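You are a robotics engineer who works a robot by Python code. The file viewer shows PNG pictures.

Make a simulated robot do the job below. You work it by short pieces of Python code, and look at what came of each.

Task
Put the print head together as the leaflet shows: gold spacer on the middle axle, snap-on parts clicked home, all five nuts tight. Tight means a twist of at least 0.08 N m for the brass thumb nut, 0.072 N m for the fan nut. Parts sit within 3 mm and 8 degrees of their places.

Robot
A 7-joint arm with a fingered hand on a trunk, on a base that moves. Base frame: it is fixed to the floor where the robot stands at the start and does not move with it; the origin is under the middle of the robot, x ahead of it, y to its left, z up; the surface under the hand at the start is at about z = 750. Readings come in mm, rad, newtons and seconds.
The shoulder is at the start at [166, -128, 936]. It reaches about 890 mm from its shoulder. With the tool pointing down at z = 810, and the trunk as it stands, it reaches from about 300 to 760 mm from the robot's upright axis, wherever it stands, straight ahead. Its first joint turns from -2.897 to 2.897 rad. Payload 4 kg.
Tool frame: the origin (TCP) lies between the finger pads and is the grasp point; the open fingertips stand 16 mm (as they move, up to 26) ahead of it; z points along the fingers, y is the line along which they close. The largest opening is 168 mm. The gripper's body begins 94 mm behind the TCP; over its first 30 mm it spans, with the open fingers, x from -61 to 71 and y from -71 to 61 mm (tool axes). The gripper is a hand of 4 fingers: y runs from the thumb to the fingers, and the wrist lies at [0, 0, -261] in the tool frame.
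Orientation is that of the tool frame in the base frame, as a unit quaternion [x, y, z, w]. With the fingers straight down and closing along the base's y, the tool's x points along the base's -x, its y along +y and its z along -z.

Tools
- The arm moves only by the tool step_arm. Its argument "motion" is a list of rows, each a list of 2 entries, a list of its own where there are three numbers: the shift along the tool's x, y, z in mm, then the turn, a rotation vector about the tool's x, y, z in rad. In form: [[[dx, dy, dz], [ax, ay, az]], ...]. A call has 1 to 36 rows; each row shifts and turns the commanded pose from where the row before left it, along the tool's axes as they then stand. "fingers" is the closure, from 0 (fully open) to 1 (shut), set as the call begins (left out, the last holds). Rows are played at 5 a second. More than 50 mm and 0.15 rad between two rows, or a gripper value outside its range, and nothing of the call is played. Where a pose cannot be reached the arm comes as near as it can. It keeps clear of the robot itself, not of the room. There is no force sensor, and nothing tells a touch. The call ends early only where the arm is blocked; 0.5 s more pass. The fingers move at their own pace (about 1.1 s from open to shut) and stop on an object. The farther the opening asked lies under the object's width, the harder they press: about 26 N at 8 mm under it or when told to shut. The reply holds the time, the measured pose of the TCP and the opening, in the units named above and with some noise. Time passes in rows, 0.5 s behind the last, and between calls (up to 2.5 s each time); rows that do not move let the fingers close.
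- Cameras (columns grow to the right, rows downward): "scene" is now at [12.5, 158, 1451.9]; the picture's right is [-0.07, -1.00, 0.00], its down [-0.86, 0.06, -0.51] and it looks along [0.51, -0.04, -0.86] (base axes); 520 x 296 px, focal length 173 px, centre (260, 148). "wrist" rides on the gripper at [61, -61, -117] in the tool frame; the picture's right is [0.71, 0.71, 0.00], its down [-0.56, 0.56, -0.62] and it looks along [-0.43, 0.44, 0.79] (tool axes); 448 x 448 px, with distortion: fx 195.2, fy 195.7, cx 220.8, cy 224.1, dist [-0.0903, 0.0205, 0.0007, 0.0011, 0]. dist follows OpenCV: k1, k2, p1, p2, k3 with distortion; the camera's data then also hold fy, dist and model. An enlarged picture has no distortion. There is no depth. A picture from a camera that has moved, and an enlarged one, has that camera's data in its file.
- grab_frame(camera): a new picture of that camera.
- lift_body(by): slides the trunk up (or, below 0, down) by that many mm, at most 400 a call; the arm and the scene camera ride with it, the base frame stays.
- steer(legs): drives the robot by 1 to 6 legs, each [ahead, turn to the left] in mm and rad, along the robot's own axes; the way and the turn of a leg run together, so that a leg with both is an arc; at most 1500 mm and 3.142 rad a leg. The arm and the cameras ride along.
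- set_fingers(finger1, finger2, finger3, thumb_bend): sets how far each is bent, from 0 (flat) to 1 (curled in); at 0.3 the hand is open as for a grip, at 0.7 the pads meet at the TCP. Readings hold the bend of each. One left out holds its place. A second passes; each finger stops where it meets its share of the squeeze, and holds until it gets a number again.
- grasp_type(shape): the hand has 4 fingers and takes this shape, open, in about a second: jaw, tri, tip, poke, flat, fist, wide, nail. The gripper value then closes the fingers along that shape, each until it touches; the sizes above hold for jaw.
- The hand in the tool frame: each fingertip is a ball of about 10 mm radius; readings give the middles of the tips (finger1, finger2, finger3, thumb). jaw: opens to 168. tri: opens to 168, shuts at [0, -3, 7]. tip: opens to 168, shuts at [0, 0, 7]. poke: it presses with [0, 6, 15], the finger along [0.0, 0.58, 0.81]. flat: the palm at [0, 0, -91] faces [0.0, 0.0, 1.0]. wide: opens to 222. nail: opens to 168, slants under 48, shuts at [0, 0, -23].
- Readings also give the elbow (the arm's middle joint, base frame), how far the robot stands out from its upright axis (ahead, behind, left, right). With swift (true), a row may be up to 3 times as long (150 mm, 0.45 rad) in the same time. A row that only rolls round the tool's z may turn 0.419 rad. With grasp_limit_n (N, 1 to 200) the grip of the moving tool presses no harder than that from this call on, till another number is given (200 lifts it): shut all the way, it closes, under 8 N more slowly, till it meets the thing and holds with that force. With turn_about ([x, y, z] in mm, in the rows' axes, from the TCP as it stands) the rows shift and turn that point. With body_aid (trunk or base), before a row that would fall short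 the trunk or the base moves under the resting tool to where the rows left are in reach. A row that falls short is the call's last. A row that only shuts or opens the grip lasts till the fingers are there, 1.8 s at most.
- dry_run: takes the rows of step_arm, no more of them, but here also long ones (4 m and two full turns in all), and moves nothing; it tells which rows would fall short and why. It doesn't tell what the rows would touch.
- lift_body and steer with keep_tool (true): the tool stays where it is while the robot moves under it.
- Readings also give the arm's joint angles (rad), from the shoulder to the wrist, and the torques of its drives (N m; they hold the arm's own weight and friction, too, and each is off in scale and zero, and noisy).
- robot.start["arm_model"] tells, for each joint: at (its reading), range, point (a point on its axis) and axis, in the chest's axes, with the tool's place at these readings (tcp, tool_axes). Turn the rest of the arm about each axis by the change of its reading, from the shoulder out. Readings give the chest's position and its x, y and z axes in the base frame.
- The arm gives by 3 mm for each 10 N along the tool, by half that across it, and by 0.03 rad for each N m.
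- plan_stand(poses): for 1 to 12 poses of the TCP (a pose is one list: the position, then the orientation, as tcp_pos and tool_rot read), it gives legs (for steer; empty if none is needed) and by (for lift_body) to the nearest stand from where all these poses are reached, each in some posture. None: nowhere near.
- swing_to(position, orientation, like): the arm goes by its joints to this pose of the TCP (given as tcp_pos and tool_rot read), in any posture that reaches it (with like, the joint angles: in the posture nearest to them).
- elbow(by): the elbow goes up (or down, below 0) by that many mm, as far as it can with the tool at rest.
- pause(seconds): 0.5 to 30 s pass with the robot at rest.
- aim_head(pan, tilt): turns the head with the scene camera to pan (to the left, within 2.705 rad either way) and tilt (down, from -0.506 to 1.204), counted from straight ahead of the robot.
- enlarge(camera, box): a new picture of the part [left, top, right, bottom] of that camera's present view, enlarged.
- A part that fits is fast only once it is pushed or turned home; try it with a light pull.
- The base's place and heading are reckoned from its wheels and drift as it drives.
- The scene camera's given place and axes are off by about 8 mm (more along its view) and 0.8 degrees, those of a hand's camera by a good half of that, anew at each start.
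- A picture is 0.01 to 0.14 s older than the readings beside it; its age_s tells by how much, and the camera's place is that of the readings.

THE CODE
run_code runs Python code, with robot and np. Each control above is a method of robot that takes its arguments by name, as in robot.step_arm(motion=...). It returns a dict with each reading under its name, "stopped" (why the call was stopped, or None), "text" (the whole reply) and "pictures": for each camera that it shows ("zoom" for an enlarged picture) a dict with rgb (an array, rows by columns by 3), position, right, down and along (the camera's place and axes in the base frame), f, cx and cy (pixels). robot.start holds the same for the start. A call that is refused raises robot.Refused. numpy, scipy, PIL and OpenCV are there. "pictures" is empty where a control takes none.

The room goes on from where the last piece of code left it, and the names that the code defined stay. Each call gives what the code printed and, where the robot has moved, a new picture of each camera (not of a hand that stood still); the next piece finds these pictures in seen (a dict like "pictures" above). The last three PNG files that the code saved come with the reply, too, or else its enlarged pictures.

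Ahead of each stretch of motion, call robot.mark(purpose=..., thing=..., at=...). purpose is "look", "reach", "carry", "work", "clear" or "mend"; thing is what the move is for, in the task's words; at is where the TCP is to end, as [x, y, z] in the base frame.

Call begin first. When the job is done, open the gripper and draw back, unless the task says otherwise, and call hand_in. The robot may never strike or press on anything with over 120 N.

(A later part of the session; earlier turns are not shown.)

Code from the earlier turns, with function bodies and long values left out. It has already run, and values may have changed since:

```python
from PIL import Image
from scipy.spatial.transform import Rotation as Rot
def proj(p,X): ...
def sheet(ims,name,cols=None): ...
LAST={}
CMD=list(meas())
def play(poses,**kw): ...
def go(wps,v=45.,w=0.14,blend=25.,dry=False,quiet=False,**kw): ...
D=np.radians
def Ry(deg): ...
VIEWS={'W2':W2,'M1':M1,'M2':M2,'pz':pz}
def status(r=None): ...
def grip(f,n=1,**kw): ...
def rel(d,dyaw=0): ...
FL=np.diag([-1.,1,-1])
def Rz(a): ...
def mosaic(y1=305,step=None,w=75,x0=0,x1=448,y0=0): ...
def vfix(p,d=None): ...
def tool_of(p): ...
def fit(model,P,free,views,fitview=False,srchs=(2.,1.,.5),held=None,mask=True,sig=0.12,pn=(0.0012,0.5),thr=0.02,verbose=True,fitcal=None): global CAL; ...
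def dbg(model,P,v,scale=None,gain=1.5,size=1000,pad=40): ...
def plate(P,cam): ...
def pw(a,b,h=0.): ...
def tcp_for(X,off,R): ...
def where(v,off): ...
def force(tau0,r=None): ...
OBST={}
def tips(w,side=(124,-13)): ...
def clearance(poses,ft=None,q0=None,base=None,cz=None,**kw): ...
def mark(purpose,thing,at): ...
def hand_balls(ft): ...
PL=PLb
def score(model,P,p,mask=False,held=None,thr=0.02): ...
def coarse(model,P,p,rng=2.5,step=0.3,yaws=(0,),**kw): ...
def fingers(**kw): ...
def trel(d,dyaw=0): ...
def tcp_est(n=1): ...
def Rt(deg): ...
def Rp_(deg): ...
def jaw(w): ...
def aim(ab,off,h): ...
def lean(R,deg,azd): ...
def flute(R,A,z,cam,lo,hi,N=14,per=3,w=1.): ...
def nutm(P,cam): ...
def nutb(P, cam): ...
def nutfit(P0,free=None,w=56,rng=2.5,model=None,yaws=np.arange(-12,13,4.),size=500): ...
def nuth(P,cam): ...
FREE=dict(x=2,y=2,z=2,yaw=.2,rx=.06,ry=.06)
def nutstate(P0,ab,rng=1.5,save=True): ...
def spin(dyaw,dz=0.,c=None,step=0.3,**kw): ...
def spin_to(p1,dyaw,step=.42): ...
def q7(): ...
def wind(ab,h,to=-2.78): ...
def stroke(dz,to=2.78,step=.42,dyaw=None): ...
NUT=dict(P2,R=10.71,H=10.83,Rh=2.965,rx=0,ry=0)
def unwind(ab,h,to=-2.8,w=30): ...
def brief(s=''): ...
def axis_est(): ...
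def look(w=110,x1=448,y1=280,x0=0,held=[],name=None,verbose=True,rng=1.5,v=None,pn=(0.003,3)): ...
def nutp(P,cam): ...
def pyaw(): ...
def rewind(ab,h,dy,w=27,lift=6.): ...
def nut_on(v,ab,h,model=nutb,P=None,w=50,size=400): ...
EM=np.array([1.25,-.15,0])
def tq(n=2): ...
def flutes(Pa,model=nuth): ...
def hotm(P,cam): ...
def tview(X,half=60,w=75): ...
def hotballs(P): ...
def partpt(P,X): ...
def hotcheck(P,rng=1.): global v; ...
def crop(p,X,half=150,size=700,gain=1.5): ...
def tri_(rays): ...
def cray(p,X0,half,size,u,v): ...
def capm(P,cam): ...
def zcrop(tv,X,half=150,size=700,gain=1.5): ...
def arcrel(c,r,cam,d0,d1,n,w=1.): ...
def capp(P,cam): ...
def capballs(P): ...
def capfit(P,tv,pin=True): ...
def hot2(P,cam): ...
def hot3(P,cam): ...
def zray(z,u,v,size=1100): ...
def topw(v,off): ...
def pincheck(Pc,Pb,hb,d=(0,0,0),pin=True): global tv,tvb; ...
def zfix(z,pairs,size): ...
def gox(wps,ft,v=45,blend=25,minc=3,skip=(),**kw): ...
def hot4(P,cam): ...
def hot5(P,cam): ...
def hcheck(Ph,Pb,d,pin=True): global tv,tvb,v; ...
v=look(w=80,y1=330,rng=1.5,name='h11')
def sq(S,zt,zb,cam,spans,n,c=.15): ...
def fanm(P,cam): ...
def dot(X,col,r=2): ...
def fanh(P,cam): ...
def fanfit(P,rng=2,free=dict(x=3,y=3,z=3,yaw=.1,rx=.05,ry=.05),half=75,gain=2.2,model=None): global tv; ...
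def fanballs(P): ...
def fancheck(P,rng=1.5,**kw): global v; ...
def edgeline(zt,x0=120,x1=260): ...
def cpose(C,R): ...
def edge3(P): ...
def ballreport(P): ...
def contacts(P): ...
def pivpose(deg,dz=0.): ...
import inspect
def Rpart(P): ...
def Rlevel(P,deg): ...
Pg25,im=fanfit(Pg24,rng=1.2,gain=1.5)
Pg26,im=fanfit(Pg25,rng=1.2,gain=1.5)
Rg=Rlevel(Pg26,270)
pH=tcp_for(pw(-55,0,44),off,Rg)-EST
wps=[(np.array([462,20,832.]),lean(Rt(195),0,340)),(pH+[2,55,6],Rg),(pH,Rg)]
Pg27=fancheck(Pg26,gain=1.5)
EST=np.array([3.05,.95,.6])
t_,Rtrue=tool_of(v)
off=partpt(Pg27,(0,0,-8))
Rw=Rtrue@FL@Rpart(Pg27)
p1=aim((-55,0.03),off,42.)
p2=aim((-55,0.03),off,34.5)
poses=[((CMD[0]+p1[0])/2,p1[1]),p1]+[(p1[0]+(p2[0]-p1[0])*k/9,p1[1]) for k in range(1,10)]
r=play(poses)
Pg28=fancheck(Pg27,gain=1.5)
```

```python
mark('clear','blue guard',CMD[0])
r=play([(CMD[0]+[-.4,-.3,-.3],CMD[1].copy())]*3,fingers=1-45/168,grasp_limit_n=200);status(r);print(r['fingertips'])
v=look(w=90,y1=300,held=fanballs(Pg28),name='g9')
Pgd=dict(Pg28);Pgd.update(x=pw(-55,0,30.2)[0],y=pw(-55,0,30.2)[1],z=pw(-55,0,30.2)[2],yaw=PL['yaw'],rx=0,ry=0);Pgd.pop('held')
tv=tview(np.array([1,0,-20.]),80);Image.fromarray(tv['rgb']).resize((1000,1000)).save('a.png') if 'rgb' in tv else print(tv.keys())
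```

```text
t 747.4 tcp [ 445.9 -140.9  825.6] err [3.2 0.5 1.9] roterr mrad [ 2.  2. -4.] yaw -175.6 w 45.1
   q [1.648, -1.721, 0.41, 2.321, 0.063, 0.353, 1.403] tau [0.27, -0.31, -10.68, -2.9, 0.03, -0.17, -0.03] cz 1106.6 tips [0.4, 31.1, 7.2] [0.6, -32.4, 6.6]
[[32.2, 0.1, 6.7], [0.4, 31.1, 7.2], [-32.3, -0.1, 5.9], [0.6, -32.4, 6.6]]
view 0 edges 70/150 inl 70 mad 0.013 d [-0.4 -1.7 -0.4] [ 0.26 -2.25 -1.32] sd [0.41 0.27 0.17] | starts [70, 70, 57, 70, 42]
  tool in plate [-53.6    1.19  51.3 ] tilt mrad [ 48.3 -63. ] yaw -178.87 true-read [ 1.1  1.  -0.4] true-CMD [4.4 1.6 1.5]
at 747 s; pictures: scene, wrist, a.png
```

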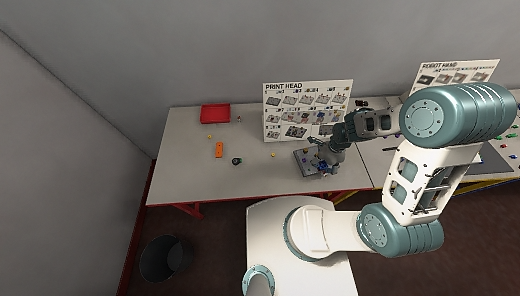

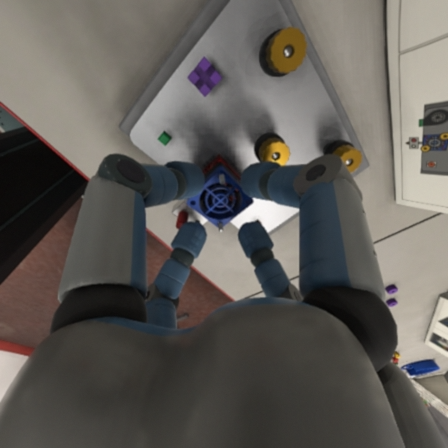

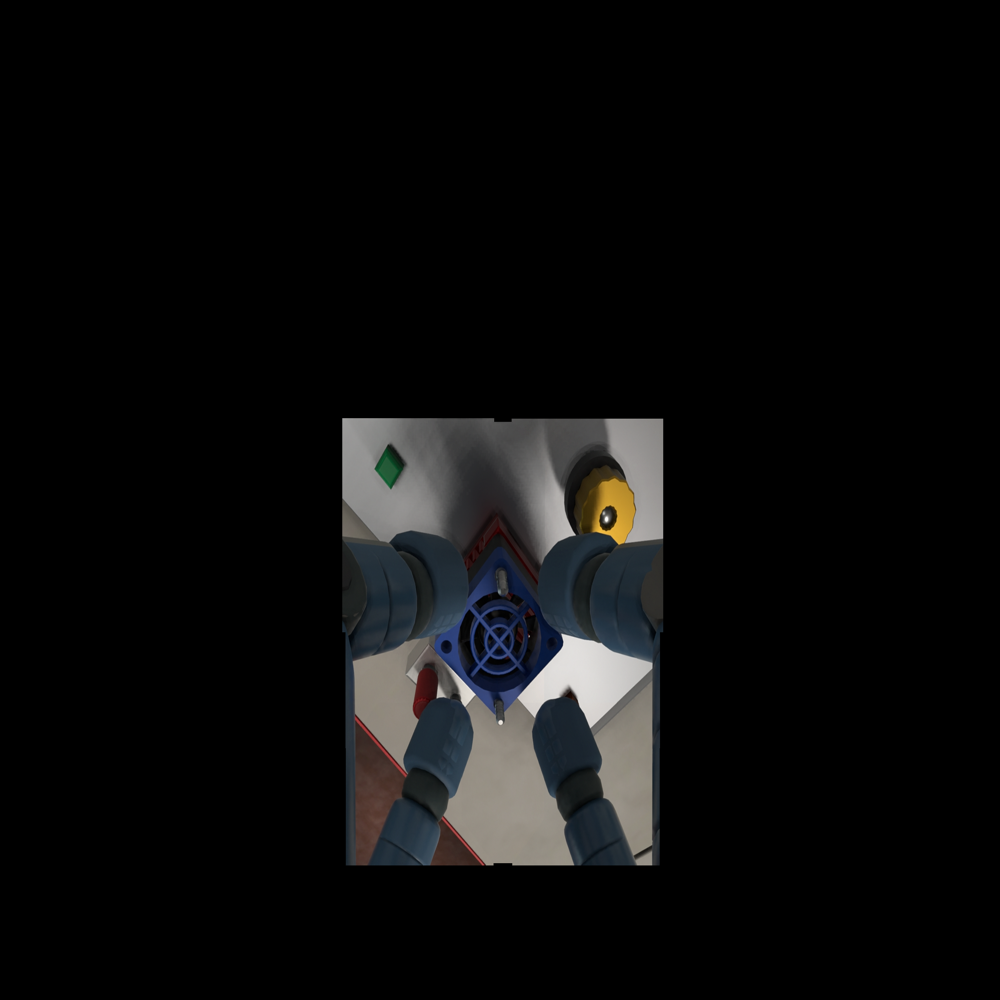

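```python
t_,R_=tool_of(v);Xc=FL.T@R_.T@(pw(-55,0,30.2)-t_);Rr=FL.T@R_.T@Rz(PL['yaw']+D(270));e=Rot.from_matrix(Rr).as_euler('xyz')
Pq=dict(Pg28);Pq.update(x=Xc[0],y=Xc[1],z=Xc[2],rx=e[0],ry=e[1],yaw=e[2])
Pq,im=fanfit(Pq,rng=1.2,gain=1.6)
for sx in(-1,1):
    for sy in(-1,1): print(where(v,partpt(Pq,(sx*16,sy*16,0))).round(2))
im2=crop(vfix(VIEWS['g1']),np.array([566.3,65.4,755.]),16,700,1.2) 
sheet([im,im2],'a.png')
print(NUT); print(list(VIEWS.keys()))
import types
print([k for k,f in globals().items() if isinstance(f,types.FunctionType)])
```

```text
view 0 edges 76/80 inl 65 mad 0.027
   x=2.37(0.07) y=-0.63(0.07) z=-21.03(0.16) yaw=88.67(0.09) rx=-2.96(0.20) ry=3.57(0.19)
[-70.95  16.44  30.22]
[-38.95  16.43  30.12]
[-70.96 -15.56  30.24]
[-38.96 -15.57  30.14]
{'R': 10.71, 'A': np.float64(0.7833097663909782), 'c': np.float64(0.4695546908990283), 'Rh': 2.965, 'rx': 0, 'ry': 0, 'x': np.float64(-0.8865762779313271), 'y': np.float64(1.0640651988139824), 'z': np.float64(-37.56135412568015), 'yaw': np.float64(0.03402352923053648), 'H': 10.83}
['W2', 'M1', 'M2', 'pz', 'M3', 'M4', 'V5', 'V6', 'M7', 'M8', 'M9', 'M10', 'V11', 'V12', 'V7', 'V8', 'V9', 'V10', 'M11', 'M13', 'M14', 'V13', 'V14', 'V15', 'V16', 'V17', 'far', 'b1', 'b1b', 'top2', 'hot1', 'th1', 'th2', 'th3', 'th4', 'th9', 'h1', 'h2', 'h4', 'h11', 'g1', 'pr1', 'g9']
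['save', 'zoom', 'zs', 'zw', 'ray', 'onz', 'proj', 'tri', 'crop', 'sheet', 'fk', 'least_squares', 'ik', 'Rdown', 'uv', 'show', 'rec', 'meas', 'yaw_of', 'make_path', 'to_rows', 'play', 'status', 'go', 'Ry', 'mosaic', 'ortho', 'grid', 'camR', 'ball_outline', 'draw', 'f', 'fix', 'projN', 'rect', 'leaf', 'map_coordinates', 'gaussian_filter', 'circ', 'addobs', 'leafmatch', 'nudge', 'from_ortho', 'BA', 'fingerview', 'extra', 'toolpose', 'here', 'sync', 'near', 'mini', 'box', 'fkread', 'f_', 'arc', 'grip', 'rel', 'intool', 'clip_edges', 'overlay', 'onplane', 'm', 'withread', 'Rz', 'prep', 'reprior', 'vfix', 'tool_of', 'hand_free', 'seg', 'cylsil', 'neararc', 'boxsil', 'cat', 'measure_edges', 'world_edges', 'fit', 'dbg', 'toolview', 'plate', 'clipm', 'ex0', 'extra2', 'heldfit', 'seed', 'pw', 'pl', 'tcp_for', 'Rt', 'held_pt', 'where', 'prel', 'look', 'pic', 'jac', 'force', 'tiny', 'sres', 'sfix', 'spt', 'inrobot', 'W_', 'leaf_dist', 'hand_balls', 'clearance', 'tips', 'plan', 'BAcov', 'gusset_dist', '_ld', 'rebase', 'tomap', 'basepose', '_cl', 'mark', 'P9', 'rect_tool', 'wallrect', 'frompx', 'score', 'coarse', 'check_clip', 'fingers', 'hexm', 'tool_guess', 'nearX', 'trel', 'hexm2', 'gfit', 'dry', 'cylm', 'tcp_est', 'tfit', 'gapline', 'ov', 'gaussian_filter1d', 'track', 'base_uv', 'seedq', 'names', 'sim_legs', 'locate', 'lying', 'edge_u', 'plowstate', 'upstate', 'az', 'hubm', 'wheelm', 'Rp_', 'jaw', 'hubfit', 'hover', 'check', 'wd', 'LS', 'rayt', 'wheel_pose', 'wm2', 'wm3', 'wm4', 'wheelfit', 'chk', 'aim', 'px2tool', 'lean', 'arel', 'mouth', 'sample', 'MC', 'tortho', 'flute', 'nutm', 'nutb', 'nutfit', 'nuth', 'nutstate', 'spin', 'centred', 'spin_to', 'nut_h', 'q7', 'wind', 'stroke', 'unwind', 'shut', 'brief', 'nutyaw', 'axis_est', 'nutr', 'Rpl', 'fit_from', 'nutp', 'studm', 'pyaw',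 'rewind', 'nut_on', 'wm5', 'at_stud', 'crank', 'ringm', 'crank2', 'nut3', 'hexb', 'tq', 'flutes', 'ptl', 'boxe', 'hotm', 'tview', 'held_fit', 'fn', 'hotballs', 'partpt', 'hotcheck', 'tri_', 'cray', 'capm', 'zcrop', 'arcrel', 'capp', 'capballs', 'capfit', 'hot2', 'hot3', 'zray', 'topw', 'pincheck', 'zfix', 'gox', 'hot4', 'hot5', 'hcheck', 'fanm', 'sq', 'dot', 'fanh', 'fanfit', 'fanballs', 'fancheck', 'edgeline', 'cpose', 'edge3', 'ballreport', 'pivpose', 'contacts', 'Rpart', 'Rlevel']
at 747 s; pictures: a.png
```

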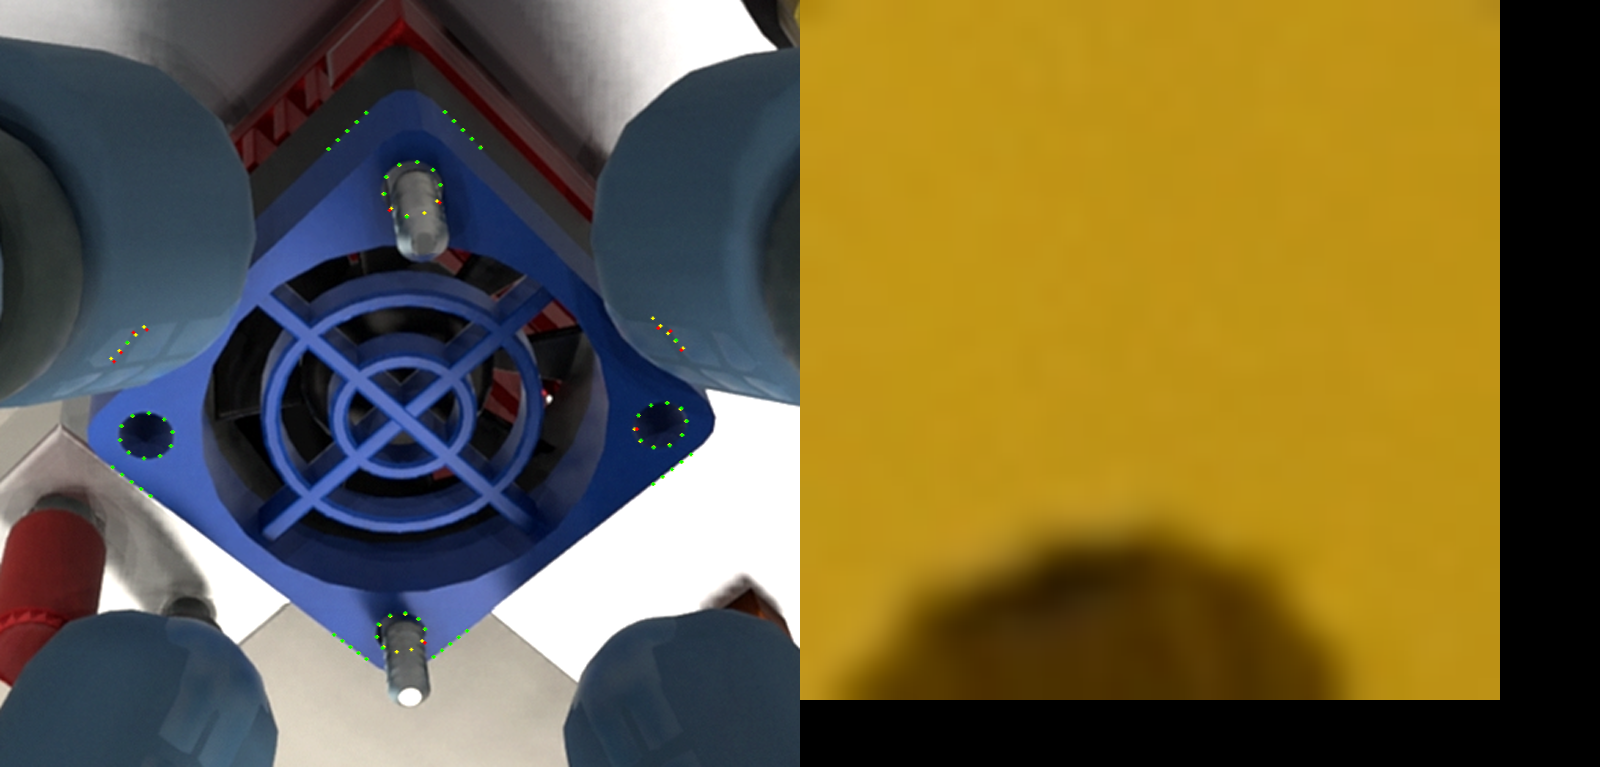

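```python
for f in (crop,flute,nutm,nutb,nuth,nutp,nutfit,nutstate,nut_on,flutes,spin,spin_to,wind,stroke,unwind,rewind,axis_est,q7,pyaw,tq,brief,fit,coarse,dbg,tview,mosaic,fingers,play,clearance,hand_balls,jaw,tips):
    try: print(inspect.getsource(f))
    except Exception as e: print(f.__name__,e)
print(FREE,EM,OBST)
crop(vfix(VIEWS['g1']),np.array([566.3,65.4,755.]),110,900,1.2).save('a.png')
```

```text
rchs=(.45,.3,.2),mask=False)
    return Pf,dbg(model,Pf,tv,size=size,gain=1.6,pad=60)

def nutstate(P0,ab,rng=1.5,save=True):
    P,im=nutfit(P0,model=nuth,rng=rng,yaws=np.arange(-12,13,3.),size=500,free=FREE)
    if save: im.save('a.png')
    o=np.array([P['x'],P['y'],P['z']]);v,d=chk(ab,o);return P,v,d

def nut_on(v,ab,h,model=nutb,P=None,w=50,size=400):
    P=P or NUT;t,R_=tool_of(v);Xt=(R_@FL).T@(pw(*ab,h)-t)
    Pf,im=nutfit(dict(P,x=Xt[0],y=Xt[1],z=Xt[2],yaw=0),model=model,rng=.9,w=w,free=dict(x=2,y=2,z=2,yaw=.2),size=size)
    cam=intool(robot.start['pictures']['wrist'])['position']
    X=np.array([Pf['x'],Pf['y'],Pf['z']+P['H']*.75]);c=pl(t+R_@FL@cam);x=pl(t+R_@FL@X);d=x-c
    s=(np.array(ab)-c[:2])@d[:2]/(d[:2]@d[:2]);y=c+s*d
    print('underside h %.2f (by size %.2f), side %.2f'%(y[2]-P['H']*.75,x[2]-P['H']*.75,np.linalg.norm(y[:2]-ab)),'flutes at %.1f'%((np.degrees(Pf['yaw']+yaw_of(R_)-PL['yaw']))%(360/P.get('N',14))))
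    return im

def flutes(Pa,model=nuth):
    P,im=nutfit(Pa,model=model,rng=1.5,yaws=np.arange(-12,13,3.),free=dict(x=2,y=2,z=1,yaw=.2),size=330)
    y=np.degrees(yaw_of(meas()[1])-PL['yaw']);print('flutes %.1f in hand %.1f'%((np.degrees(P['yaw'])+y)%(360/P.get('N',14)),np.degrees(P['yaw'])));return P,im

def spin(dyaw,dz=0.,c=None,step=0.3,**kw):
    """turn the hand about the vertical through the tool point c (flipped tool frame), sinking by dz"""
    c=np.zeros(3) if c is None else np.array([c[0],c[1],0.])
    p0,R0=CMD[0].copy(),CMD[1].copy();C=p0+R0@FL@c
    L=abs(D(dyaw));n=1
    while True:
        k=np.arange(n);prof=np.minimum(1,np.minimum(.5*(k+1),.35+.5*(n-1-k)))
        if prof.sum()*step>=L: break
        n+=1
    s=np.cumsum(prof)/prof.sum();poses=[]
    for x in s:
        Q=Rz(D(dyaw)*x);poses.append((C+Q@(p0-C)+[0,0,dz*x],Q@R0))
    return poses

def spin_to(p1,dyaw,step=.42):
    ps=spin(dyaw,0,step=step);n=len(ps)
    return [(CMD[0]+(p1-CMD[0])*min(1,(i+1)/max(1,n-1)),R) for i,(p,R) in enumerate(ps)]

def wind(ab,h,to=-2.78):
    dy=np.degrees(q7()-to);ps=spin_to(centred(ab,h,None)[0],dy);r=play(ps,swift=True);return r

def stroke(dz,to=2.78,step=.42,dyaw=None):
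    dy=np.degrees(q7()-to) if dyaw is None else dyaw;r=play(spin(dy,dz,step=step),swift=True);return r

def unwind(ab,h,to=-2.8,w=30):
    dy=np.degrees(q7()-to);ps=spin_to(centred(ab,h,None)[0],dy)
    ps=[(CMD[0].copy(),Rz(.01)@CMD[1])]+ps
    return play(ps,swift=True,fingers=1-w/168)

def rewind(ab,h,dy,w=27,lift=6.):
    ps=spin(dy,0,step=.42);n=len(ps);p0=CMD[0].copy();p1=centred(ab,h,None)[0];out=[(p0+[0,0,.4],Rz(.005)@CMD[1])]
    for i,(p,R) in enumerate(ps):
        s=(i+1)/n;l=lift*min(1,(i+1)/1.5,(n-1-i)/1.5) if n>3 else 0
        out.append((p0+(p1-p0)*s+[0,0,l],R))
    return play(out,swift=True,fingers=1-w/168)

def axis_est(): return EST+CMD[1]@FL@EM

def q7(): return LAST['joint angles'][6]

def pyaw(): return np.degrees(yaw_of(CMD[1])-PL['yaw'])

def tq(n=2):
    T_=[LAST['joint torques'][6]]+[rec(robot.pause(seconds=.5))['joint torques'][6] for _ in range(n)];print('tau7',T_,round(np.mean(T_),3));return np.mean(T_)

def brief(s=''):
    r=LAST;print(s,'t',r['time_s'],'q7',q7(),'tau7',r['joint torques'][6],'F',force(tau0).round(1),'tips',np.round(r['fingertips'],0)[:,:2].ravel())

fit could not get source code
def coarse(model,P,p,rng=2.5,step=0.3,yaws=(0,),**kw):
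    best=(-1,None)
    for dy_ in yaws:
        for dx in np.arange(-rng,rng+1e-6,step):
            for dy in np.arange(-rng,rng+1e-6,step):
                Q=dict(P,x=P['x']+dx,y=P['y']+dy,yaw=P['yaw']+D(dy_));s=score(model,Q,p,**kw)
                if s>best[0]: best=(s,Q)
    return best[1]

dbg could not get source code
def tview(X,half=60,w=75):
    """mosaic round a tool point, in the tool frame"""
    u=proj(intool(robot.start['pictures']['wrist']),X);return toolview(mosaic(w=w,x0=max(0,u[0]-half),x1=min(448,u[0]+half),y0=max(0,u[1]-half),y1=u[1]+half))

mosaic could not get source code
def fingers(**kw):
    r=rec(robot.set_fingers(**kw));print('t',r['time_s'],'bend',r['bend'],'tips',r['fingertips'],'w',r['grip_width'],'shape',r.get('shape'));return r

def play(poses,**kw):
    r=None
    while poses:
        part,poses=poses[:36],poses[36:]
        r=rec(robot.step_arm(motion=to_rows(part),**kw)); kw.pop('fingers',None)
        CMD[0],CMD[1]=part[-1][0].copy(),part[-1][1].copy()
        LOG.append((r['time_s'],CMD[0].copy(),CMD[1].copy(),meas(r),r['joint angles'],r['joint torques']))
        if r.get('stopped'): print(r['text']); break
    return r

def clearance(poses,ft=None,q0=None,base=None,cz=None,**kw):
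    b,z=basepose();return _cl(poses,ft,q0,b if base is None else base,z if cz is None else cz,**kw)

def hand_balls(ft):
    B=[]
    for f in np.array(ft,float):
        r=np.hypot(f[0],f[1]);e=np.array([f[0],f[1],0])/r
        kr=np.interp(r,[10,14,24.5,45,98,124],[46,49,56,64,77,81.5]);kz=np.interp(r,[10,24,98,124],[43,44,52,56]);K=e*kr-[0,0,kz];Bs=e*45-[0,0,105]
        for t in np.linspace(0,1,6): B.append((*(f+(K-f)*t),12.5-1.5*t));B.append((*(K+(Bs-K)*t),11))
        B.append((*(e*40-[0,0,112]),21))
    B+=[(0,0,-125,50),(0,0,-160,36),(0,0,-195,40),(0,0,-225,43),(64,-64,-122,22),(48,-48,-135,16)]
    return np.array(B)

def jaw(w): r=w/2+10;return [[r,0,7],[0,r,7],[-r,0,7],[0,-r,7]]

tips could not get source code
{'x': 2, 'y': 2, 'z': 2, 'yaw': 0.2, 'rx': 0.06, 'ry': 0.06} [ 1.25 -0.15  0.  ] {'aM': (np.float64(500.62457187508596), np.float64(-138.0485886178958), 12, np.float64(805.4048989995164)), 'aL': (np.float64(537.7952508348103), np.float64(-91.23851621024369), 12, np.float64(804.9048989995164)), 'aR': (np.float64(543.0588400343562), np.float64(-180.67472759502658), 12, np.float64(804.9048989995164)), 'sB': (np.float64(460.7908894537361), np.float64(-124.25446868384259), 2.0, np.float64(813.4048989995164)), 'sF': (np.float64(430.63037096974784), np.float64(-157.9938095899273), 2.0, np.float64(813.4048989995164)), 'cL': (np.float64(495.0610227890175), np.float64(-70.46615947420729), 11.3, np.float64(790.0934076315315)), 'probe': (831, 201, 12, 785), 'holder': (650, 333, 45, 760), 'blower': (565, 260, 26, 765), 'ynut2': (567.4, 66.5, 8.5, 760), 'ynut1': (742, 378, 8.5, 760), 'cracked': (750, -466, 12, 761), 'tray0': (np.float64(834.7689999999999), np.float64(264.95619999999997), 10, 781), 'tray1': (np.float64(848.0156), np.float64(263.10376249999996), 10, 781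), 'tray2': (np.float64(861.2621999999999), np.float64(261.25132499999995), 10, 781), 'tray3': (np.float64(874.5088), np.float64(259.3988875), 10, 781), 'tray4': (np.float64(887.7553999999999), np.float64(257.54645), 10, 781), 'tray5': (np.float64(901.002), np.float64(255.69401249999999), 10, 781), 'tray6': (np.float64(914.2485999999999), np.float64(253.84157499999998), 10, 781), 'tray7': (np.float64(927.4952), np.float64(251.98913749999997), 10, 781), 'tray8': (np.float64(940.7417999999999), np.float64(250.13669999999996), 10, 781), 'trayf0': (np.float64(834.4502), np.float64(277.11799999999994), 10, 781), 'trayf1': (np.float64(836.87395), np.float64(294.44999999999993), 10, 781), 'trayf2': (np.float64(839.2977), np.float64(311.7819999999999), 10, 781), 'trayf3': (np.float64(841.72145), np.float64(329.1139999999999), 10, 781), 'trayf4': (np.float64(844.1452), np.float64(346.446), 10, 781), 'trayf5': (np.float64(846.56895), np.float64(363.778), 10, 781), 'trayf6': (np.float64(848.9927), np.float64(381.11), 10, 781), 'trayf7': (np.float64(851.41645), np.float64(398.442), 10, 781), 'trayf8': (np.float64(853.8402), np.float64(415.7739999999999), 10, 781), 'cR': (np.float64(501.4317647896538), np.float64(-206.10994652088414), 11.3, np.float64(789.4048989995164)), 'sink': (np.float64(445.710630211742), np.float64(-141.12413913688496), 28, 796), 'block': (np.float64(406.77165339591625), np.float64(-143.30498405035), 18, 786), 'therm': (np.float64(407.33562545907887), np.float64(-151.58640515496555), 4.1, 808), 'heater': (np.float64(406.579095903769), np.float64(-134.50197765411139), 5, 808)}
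at 747 s; pictures: a.png
```

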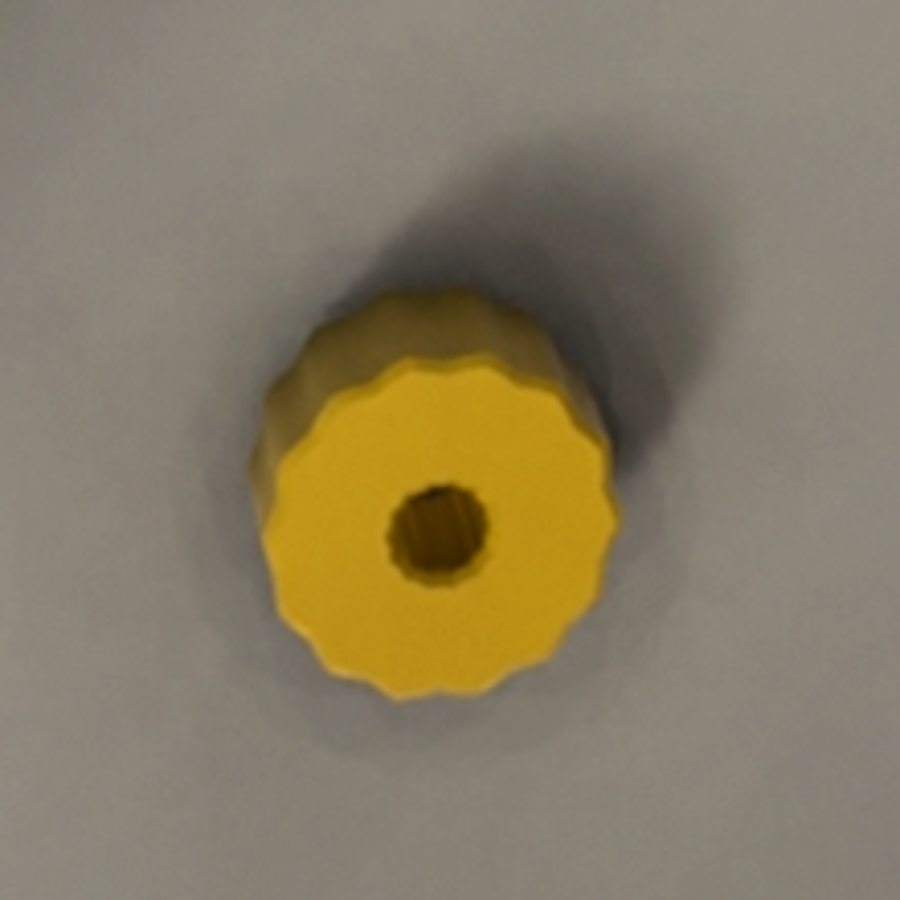

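```python
g1=vfix(VIEWS['g1'])
Y0=dict(R=8.6,A=.6,c=.4,Rh=2.3,H=8.,rx=0,ry=0,x=566.3,y=65.4,z=750.,yaw=0.)
print(g1['position'])
best=[]
for H in (6,7,8,9,10):
    Q=coarse(nutb,dict(Y0,H=H),g1,rng=3,step=.4,yaws=np.arange(-12,13,4.));best.append((score(nutb,Q,g1),H,Q))
print([(round(b[0],3),b[1]) for b in best]);Q=max(best,key=lambda b:b[0])[2]
YN=fit(nutb,Q,dict(x=3,y=3,yaw=.3,R=1,A=.3,c=.3,Rh=.5,H=2),[g1],srchs=(.8,.5,.3),mask=False)
dbg(nutb,YN,g1,size=800,gain=1.3,pad=40).save('a.png')
```

```text
[502.337 133.172 990.064]
[(np.float64(11.817), 6), (np.float64(10.974), 7), (np.float64(11.888), 8), (np.float64(14.172), 9), (np.float64(18.555), 10)]
  view 0 edges 66/69 inl 52 mad 0.072
   x=566.59(0.06) y=62.47(0.07) yaw=1.07(0.65) R=8.98(0.11) A=0.56(0.14) c=0.06(0.05) Rh=2.58(0.05) H=8.60(0.23)
at 747 s; pictures: a.png
```

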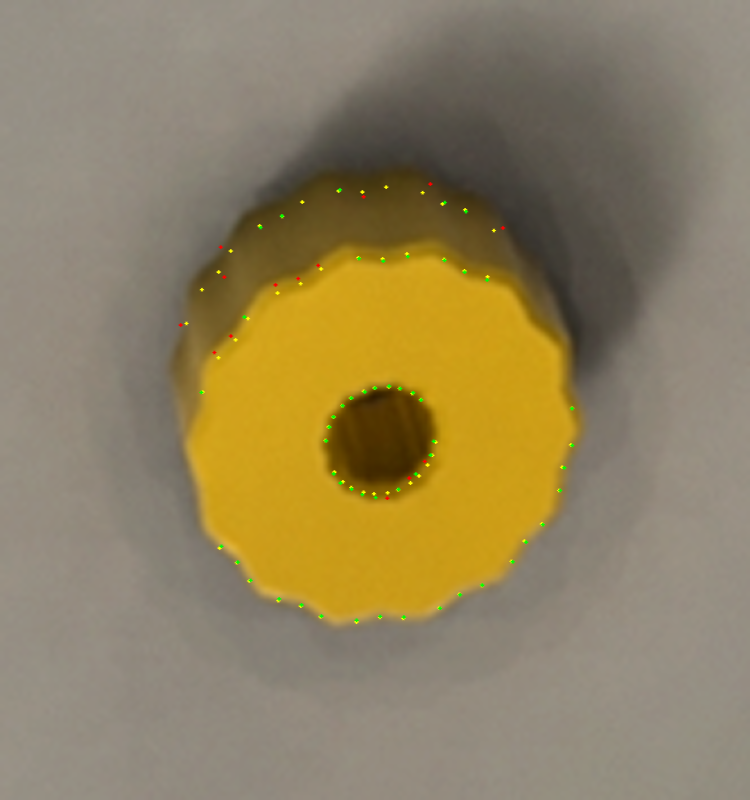

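```python
for H in (10,11,12):
    Q=dict(YN,H=H,R=9.1,A=.65,c=.45,Rh=2.35);e=(g1['position'][:2]-[566,64])/240*(H-8.6);Q['x']+=e[0];Q['y']+=e[1]
    Q=fit(nutb,Q,dict(x=3,y=3,yaw=.3,R=1,A=.3,c=.1,Rh=.5,H=2),[g1],srchs=(.6,.4,.3),mask=False)
YN=Q
dbg(nutb,YN,g1,size=800,gain=1.3,pad=40).save('a.png')
```

```text
view 0 edges 67/68 inl 54 mad 0.043
   x=565.97(0.05) y=63.27(0.06) yaw=0.45(0.56) R=8.92(0.10) A=0.54(0.12) c=0.22(0.04) Rh=2.40(0.05) H=11.07(0.19)
  view 0 edges 66/68 inl 53 mad 0.038
   x=565.98(0.05) y=63.26(0.06) yaw=0.32(0.56) R=8.91(0.10) A=0.52(0.12) c=0.23(0.04) Rh=2.40(0.05) H=11.04(0.19)
  view 0 edges 66/68 inl 53 mad 0.039
   x=565.98(0.05) y=63.26(0.06) yaw=0.36(0.57) R=8.92(0.10) A=0.53(0.12) c=0.23(0.04) Rh=2.40(0.05) H=11.04(0.19)
at 747 s; pictures: a.png
```

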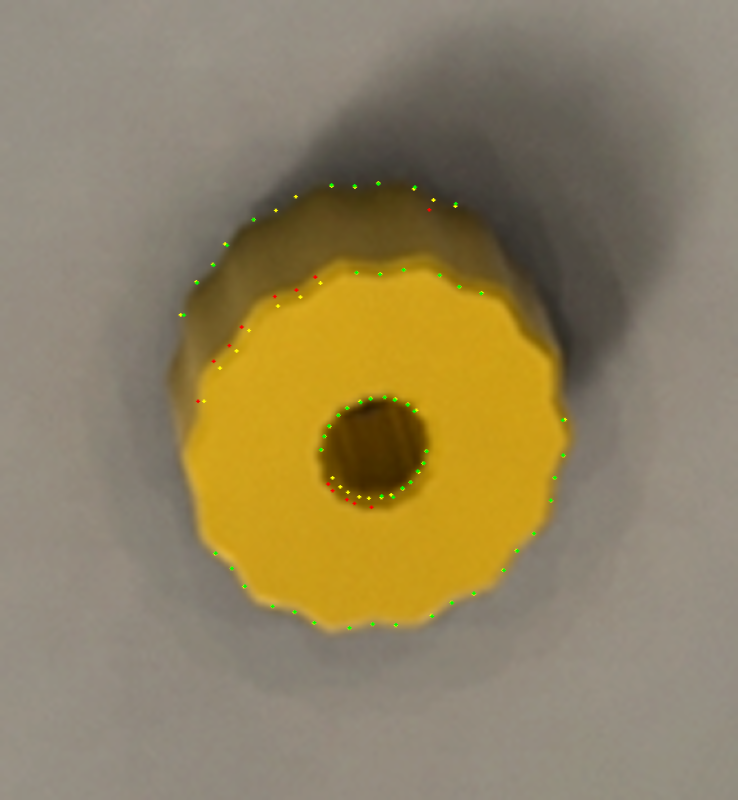

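```python
import linecache
OBST['ynut2']=(566,63.3,9,761);OBST['sink']=(OBST['sink'][0],OBST['sink'][1],24,804.1)
Xn=np.array([566.0-2.2,63.3-1.,786.])
wps=[(CMD[0]+[0,0,22],Ry(188)),(np.array([490,-60,850.]),Ry(245)),(np.array([552,42,822.]),Ry(322)),(Xn+[0,0,14],Ry(334)),(Xn,Ry(334))]
mark('reach','fan nut',Xn)
r=gox(wps,jaw(32),v=45,w=.25,blend=15,swift=True,fingers=1-31/168,skip=('sink',))
YN.update(R=9.0,A=.58,c=.35,Rh=2.35,H=11.0)
if r:
    Pn,im=nutfit(dict(YN,x=0,y=0,z=-37.5,yaw=0),rng=4.,w=56,size=600);im.save('a.png');print(tcp_est())
```

```text
clear {'ik': (-0.0, 55), 'arm-leaf': (175.4, 55), 'hand-leaf': (59.1, 55), 'wall': (331.4, 54), 'table': (16.5, 55), 'sB': (5.1, 0), 'sF': (5.8, 0), 'therm': (2.4, 0), 'heater': (3.1, 0)} q [ 1.1  -1.69  0.7   1.95 -0.    0.48 -0.66]
NOT GOING every row is in reach
fingertips at the last pose, as now bent (base frame): [[538.0, 77.0, 781.0], [580.0, 91.0, 781.0], [595.0, 49.0, 782.0], [552.0, 34.0, 781.0]]
at 747 s; pictures: scene, wrist
```

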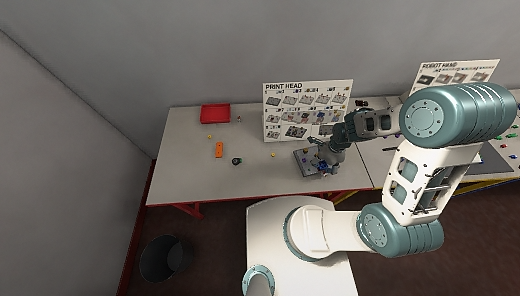

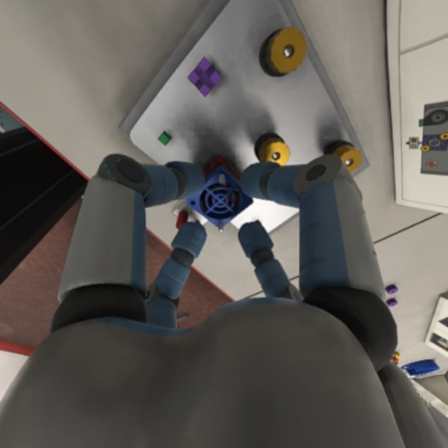

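```python
r=gox(wps,jaw(32),v=45,w=.25,blend=15,swift=True,fingers=1-31/168,skip=('sink',),minc=2)
if r:
    Pn,im=nutfit(dict(YN,x=0,y=0,z=-37.5,yaw=0),rng=4.,w=56,size=600);im.save('a.png');print(tcp_est())
```

```text
clear {'ik': (-0.0, 55), 'arm-leaf': (175.4, 55), 'hand-leaf': (59.1, 55), 'wall': (331.4, 54), 'table': (16.5, 55), 'sB': (5.1, 0), 'sF': (5.8, 0), 'therm': (2.4, 0), 'heater': (3.1, 0)} q [ 1.1  -1.69  0.7   1.95 -0.    0.48 -0.66]
t 750.5 tcp [566.   62.4 788.6] err [2.2 0.1 2.6] roterr mrad [4. 1. 2.] yaw -25.9 w 30.1
   q [1.073, -1.667, 0.688, 1.967, -0.002, 0.487, -0.667] tau [0.49, -0.43, -14.13, -2.92, 0.1, -0.14, 0.01] cz 1104.4 tips [-0.9, 25.2, 7.4] [-0.8, -24.4, 6.6]
  view 0 edges 65/69 inl 64 mad 0.035
   x=1.42(0.13) y=1.84(0.14) z=-38.94(0.33) yaw=0.07(0.53)
[565.848  62.244 787.823]
at 750 s; pictures: scene, wrist, a.png
```

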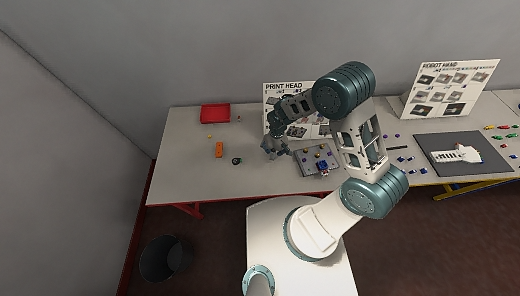

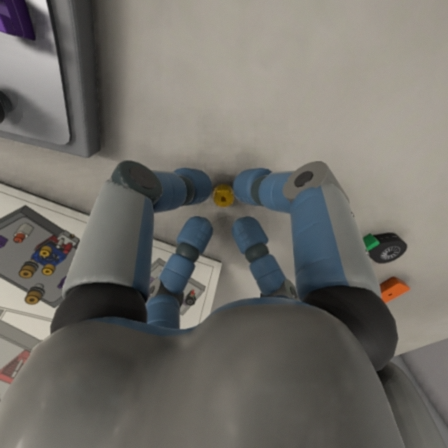

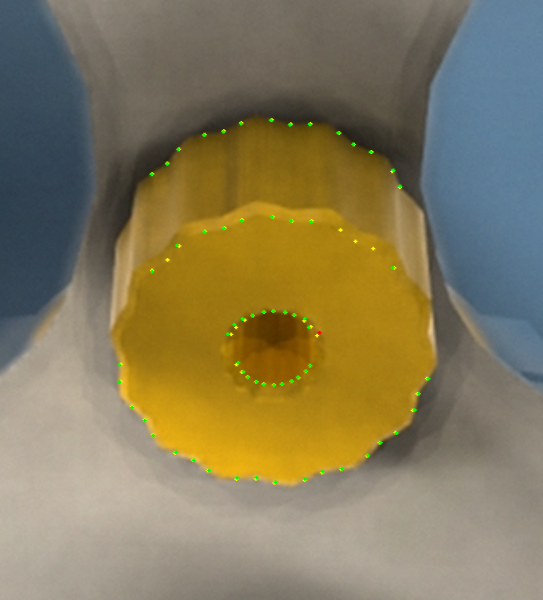

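```python
tau0=np.array(LAST['joint torques'])
t=trel([Pn['x']-.9,Pn['y']-.1,Pn['z']+18.9]);print(t[0])
mark('reach','fan nut',t[0]);go([(t[0]+[0,0,9],t[1]),t],v=7,blend=4)
Pn0,im=nutfit(dict(Pn,x=.9,y=.1,z=-19.2),model=nuth,yaws=(0,),rng=1.8);im.save('a.png');print(tcp_est(),LAST['fingertips'],force(tau0))
```

```text
[565.026  63.633 765.963]
t 751.6 tcp [566.8  64.8 768. ] err [1.8 1.2 2. ] roterr mrad [ 2. -0.  2.] yaw -25.9 w 30.3
   q [1.058, -1.653, 0.75, 1.951, -0.002, 0.44, -0.661] tau [-0.43, -0.35, -13.19, -2.97, -0.09, -0.22, 0.03] cz 1104.5 tips [-0.9, 25.2, 7.4] [-0.8, -24.4, 6.6]
  view 0 edges 47/49 inl 46 mad 0.053
   x=0.47(0.21) y=-0.19(0.21) z=-18.93(0.42) yaw=-0.48(0.73)
[567.32   63.98  767.679] [[24.6, 0.1, 6.6], [-0.9, 25.2, 7.4], [-24.7, 0.6, 6.8], [-0.8, -24.4, 6.6]] [ 0.164  0.833 -2.681]
at 752 s; pictures: scene, wrist, a.png
```

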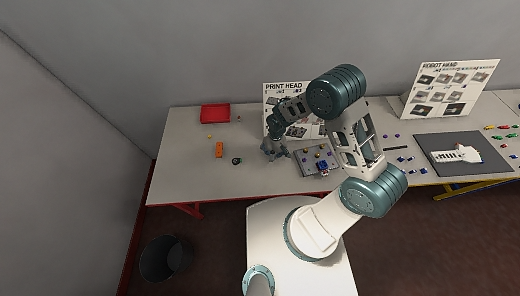

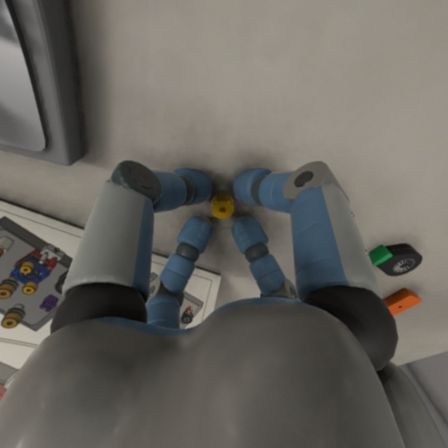

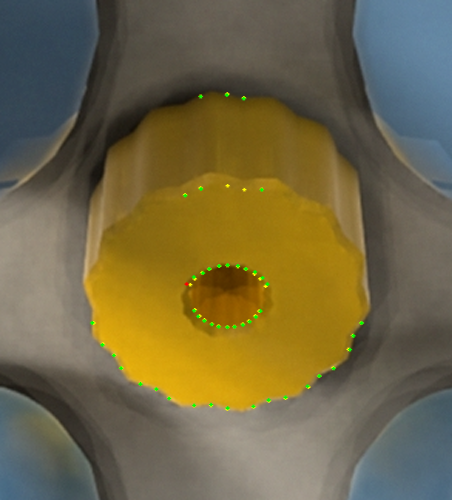

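```python
grip(1.0,4,grasp_limit_n=3);print(LAST['fingertips'])
t=rel(np.array([0,0,10]));mark('carry','fan nut',t[0]);go([t],v=4);print(LAST['fingertips'])
Pn,im=nutfit(dict(Pn0,x=.7,y=0),model=nuth,rng=2,size=600,free=FREE);im.save('a.png')
```

```text
t 752.9 tcp [566.7  64.9 768. ] err [1.7 1.3 2. ] roterr mrad [ 2. -0.  2.] yaw -25.9 w 12.8
   q [1.058, -1.653, 0.75, 1.951, -0.002, 0.438, -0.661] tau [0.04, -0.57, -13.45, -2.96, 0.13, -0.18, -0.02] cz 1104.4 tips [-0.4, 16.7, 7.5] [-0.4, -16.1, 6.9]
[[16.7, -0.4, 6.9], [-0.4, 16.7, 7.5], [-16.5, 0.7, 6.6], [-0.4, -16.1, 6.9]]
t 754.2 tcp [566.9  63.9 778.2] err [1.9 0.3 2.2] roterr mrad [ 2. -0.  2.] yaw -25.9 w 12.9
   q [1.101, -1.695, 0.745, 1.922, -0.002, 0.473, -0.665] tau [-0.27, -0.15, -14.52, -2.97, -0.13, 0.05, -0.06] cz 1110.1 tips [-0.4, 16.7, 7.5] [-0.4, -16.1, 6.9]
[[16.7, -0.4, 6.9], [-0.4, 16.7, 7.5], [-16.5, 0.7, 6.6], [-0.4, -16.1, 6.9]]
  view 0 edges 39/50 inl 38 mad 0.051
   x=1.03(0.33) y=0.40(0.34) z=-19.10(0.58) yaw=-4.28(1.05) rx=-0.74(0.85) ry=-0.54(0.91)
at 754 s; pictures: scene, wrist, a.png
```

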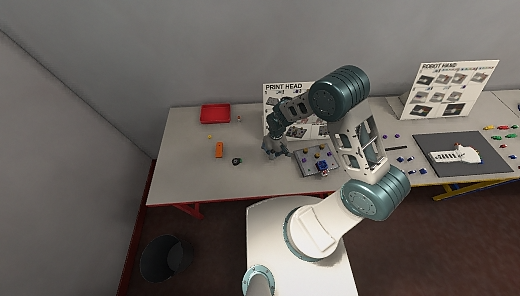

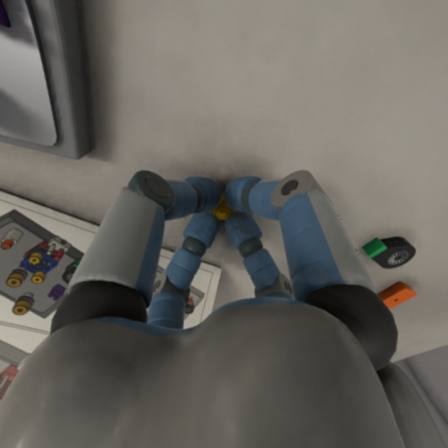

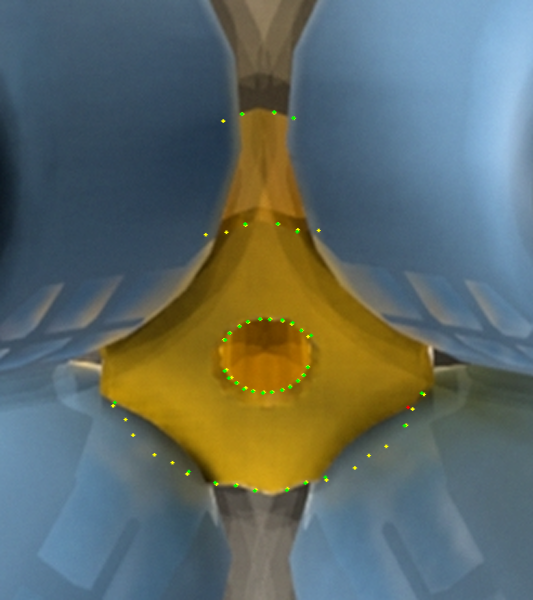

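```python
OBST.pop('ynut2',None)
sB=np.array([-38.98,16.05]);sF=np.array([-71.01,-15.98])
off=np.array([.8,.15,-19.4]);R=Rp_(57);EST=np.array([1.2,.1,1.])
pg=tcp_for(pw(*sB,43.8),off,R)-EST
wps=[(CMD[0]+[-12,-22,45],Ry(345)),(np.array([490,-75,843.]),Ry(400)),(pg+[3,6,4],R),(pg,R)]
mark('carry','fan nut',pg)
r=gox(wps,LAST['fingertips'],v=30,w=.149,blend=15,minc=1)
if r:
    Pn1,im=nutfit(Pn,model=nuth,rng=1,yaws=(0,),size=600,free=FREE)
    v=look(w=90,y1=280,held=[(off+[0,0,5],13)],rng=1.5);print(where(v,off)-[*sB,0])
    sheet([im,dbg(plate,PL,v,size=1000)],'a.png')
```

```text
clear {'ik': (-0.0, 32), 'arm-leaf': (172.7, 0), 'hand-leaf': (61.4, 0), 'wall': (336.1, 0), 'table': (10.6, 0), 'sB': (7.9, 29)} q [ 1.52 -1.59  0.39  2.3  -0.    0.45 -2.69]
t 757.1 tcp [ 462.9 -123.9  837.2] err [3.6 1.2 1.1] roterr mrad [ 6.  1. -4.] yaw 60.0 w 12.9
   q [1.487, -1.559, 0.365, 2.306, -0.005, 0.473, -2.688] tau [-0.11, -0.49, -10.0, -3.6, 0.07, 0.0, 0.0] cz 1104.5 tips [-0.4, 16.7, 7.5] [-0.4, -16.1, 6.9]
  view 0 edges 37/49 inl 37 mad 0.025
   x=1.00(0.32) y=0.32(0.33) z=-18.86(0.56) yaw=-3.64(0.95) rx=-0.28(0.79) ry=-0.58(0.89)
view 0 edges 68/150 inl 62 mad 0.042 d [-2.3  0.3 -1.5] [-0.1  -0.06  0.19] sd [0.51 0.36 0.24] | starts [62, 16, 40, 38, 62]
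  tool in plate [-37.23  16.55  63.36] tilt mrad [-0.1  6.9] yaw 56.85 true-read [-0.4  0.3  0.1] true-CMD [3.2 1.5 1.2]
[ 2.059  1.383 43.97 ]
at 757 s; pictures: scene, wrist, a.png
```

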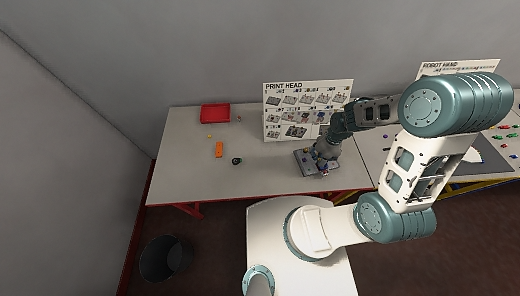

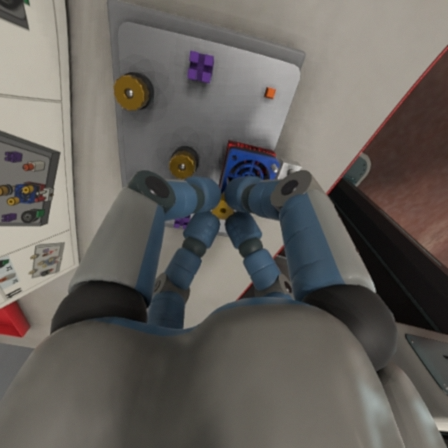

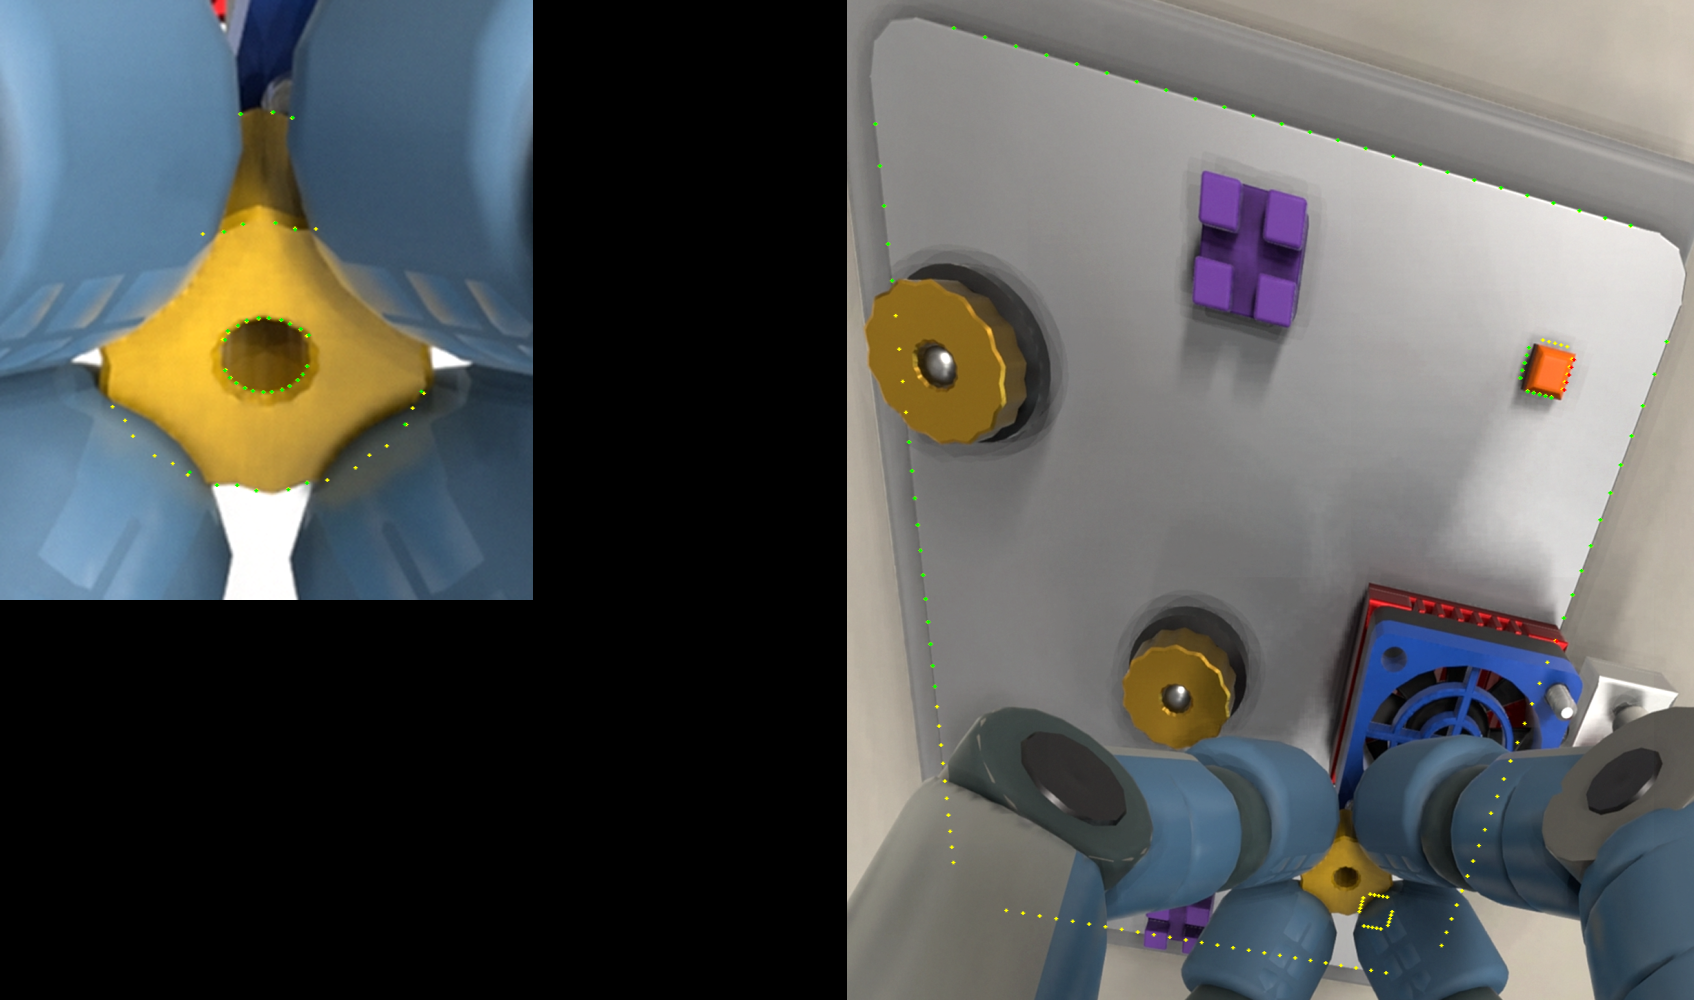

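```python
TR=np.array([-.4,.3,.1])
def marks(v,pts,X,half=260,size=900,gain=1.3):
    from PIL import ImageDraw
    q=proj(v,np.array(X,float));a=np.maximum(np.array(q[:2])-half,0).astype(int);b=(np.array(q[:2])+half).astype(int)
    im=Image.fromarray(np.clip(v['rgb'][a[1]:b[1],a[0]:b[0]]*gain,0,255).astype(np.uint8));s=size/im.width;im=im.resize((size,int(s*im.height)),Image.BICUBIC);d=ImageDraw.Draw(im)
    for p in pts:
        u=(np.array(proj(v,np.array(p,float))[:2])+.5-a)*s;d.ellipse([u[0]-1.2,u[1]-1.2,u[0]+1.2,u[1]+1.2],fill=(0,255,0))
    return im
def ring(ab,r,h,n=16): return [pw(ab[0]+r*np.cos(t),ab[1]+r*np.sin(t),h) for t in np.arange(n)*2*np.pi/n]
def gmarks(): return ring((-39,-16),2.3,30.2)+ring(sB,2.3,30.2)+ring(sF,2.3,30.2)+ring((-71,16),2.3,30.2)+ring(sF,2,37.7,10)+ring(sB,2,37.7,10)+ring((-55,0),19,30.2,40)
print(v.keys())
marks(v,gmarks(),pw(-52,-2,30)).save('a.png')
```

```text
dict_keys(['position', 'right', 'down', 'along', 'rgb', 'f', 'cx', 'cy', 'read', 'ft', 'raw', 'given', 'held', 'd', 'dbg'])
at 757 s; pictures: a.png
```

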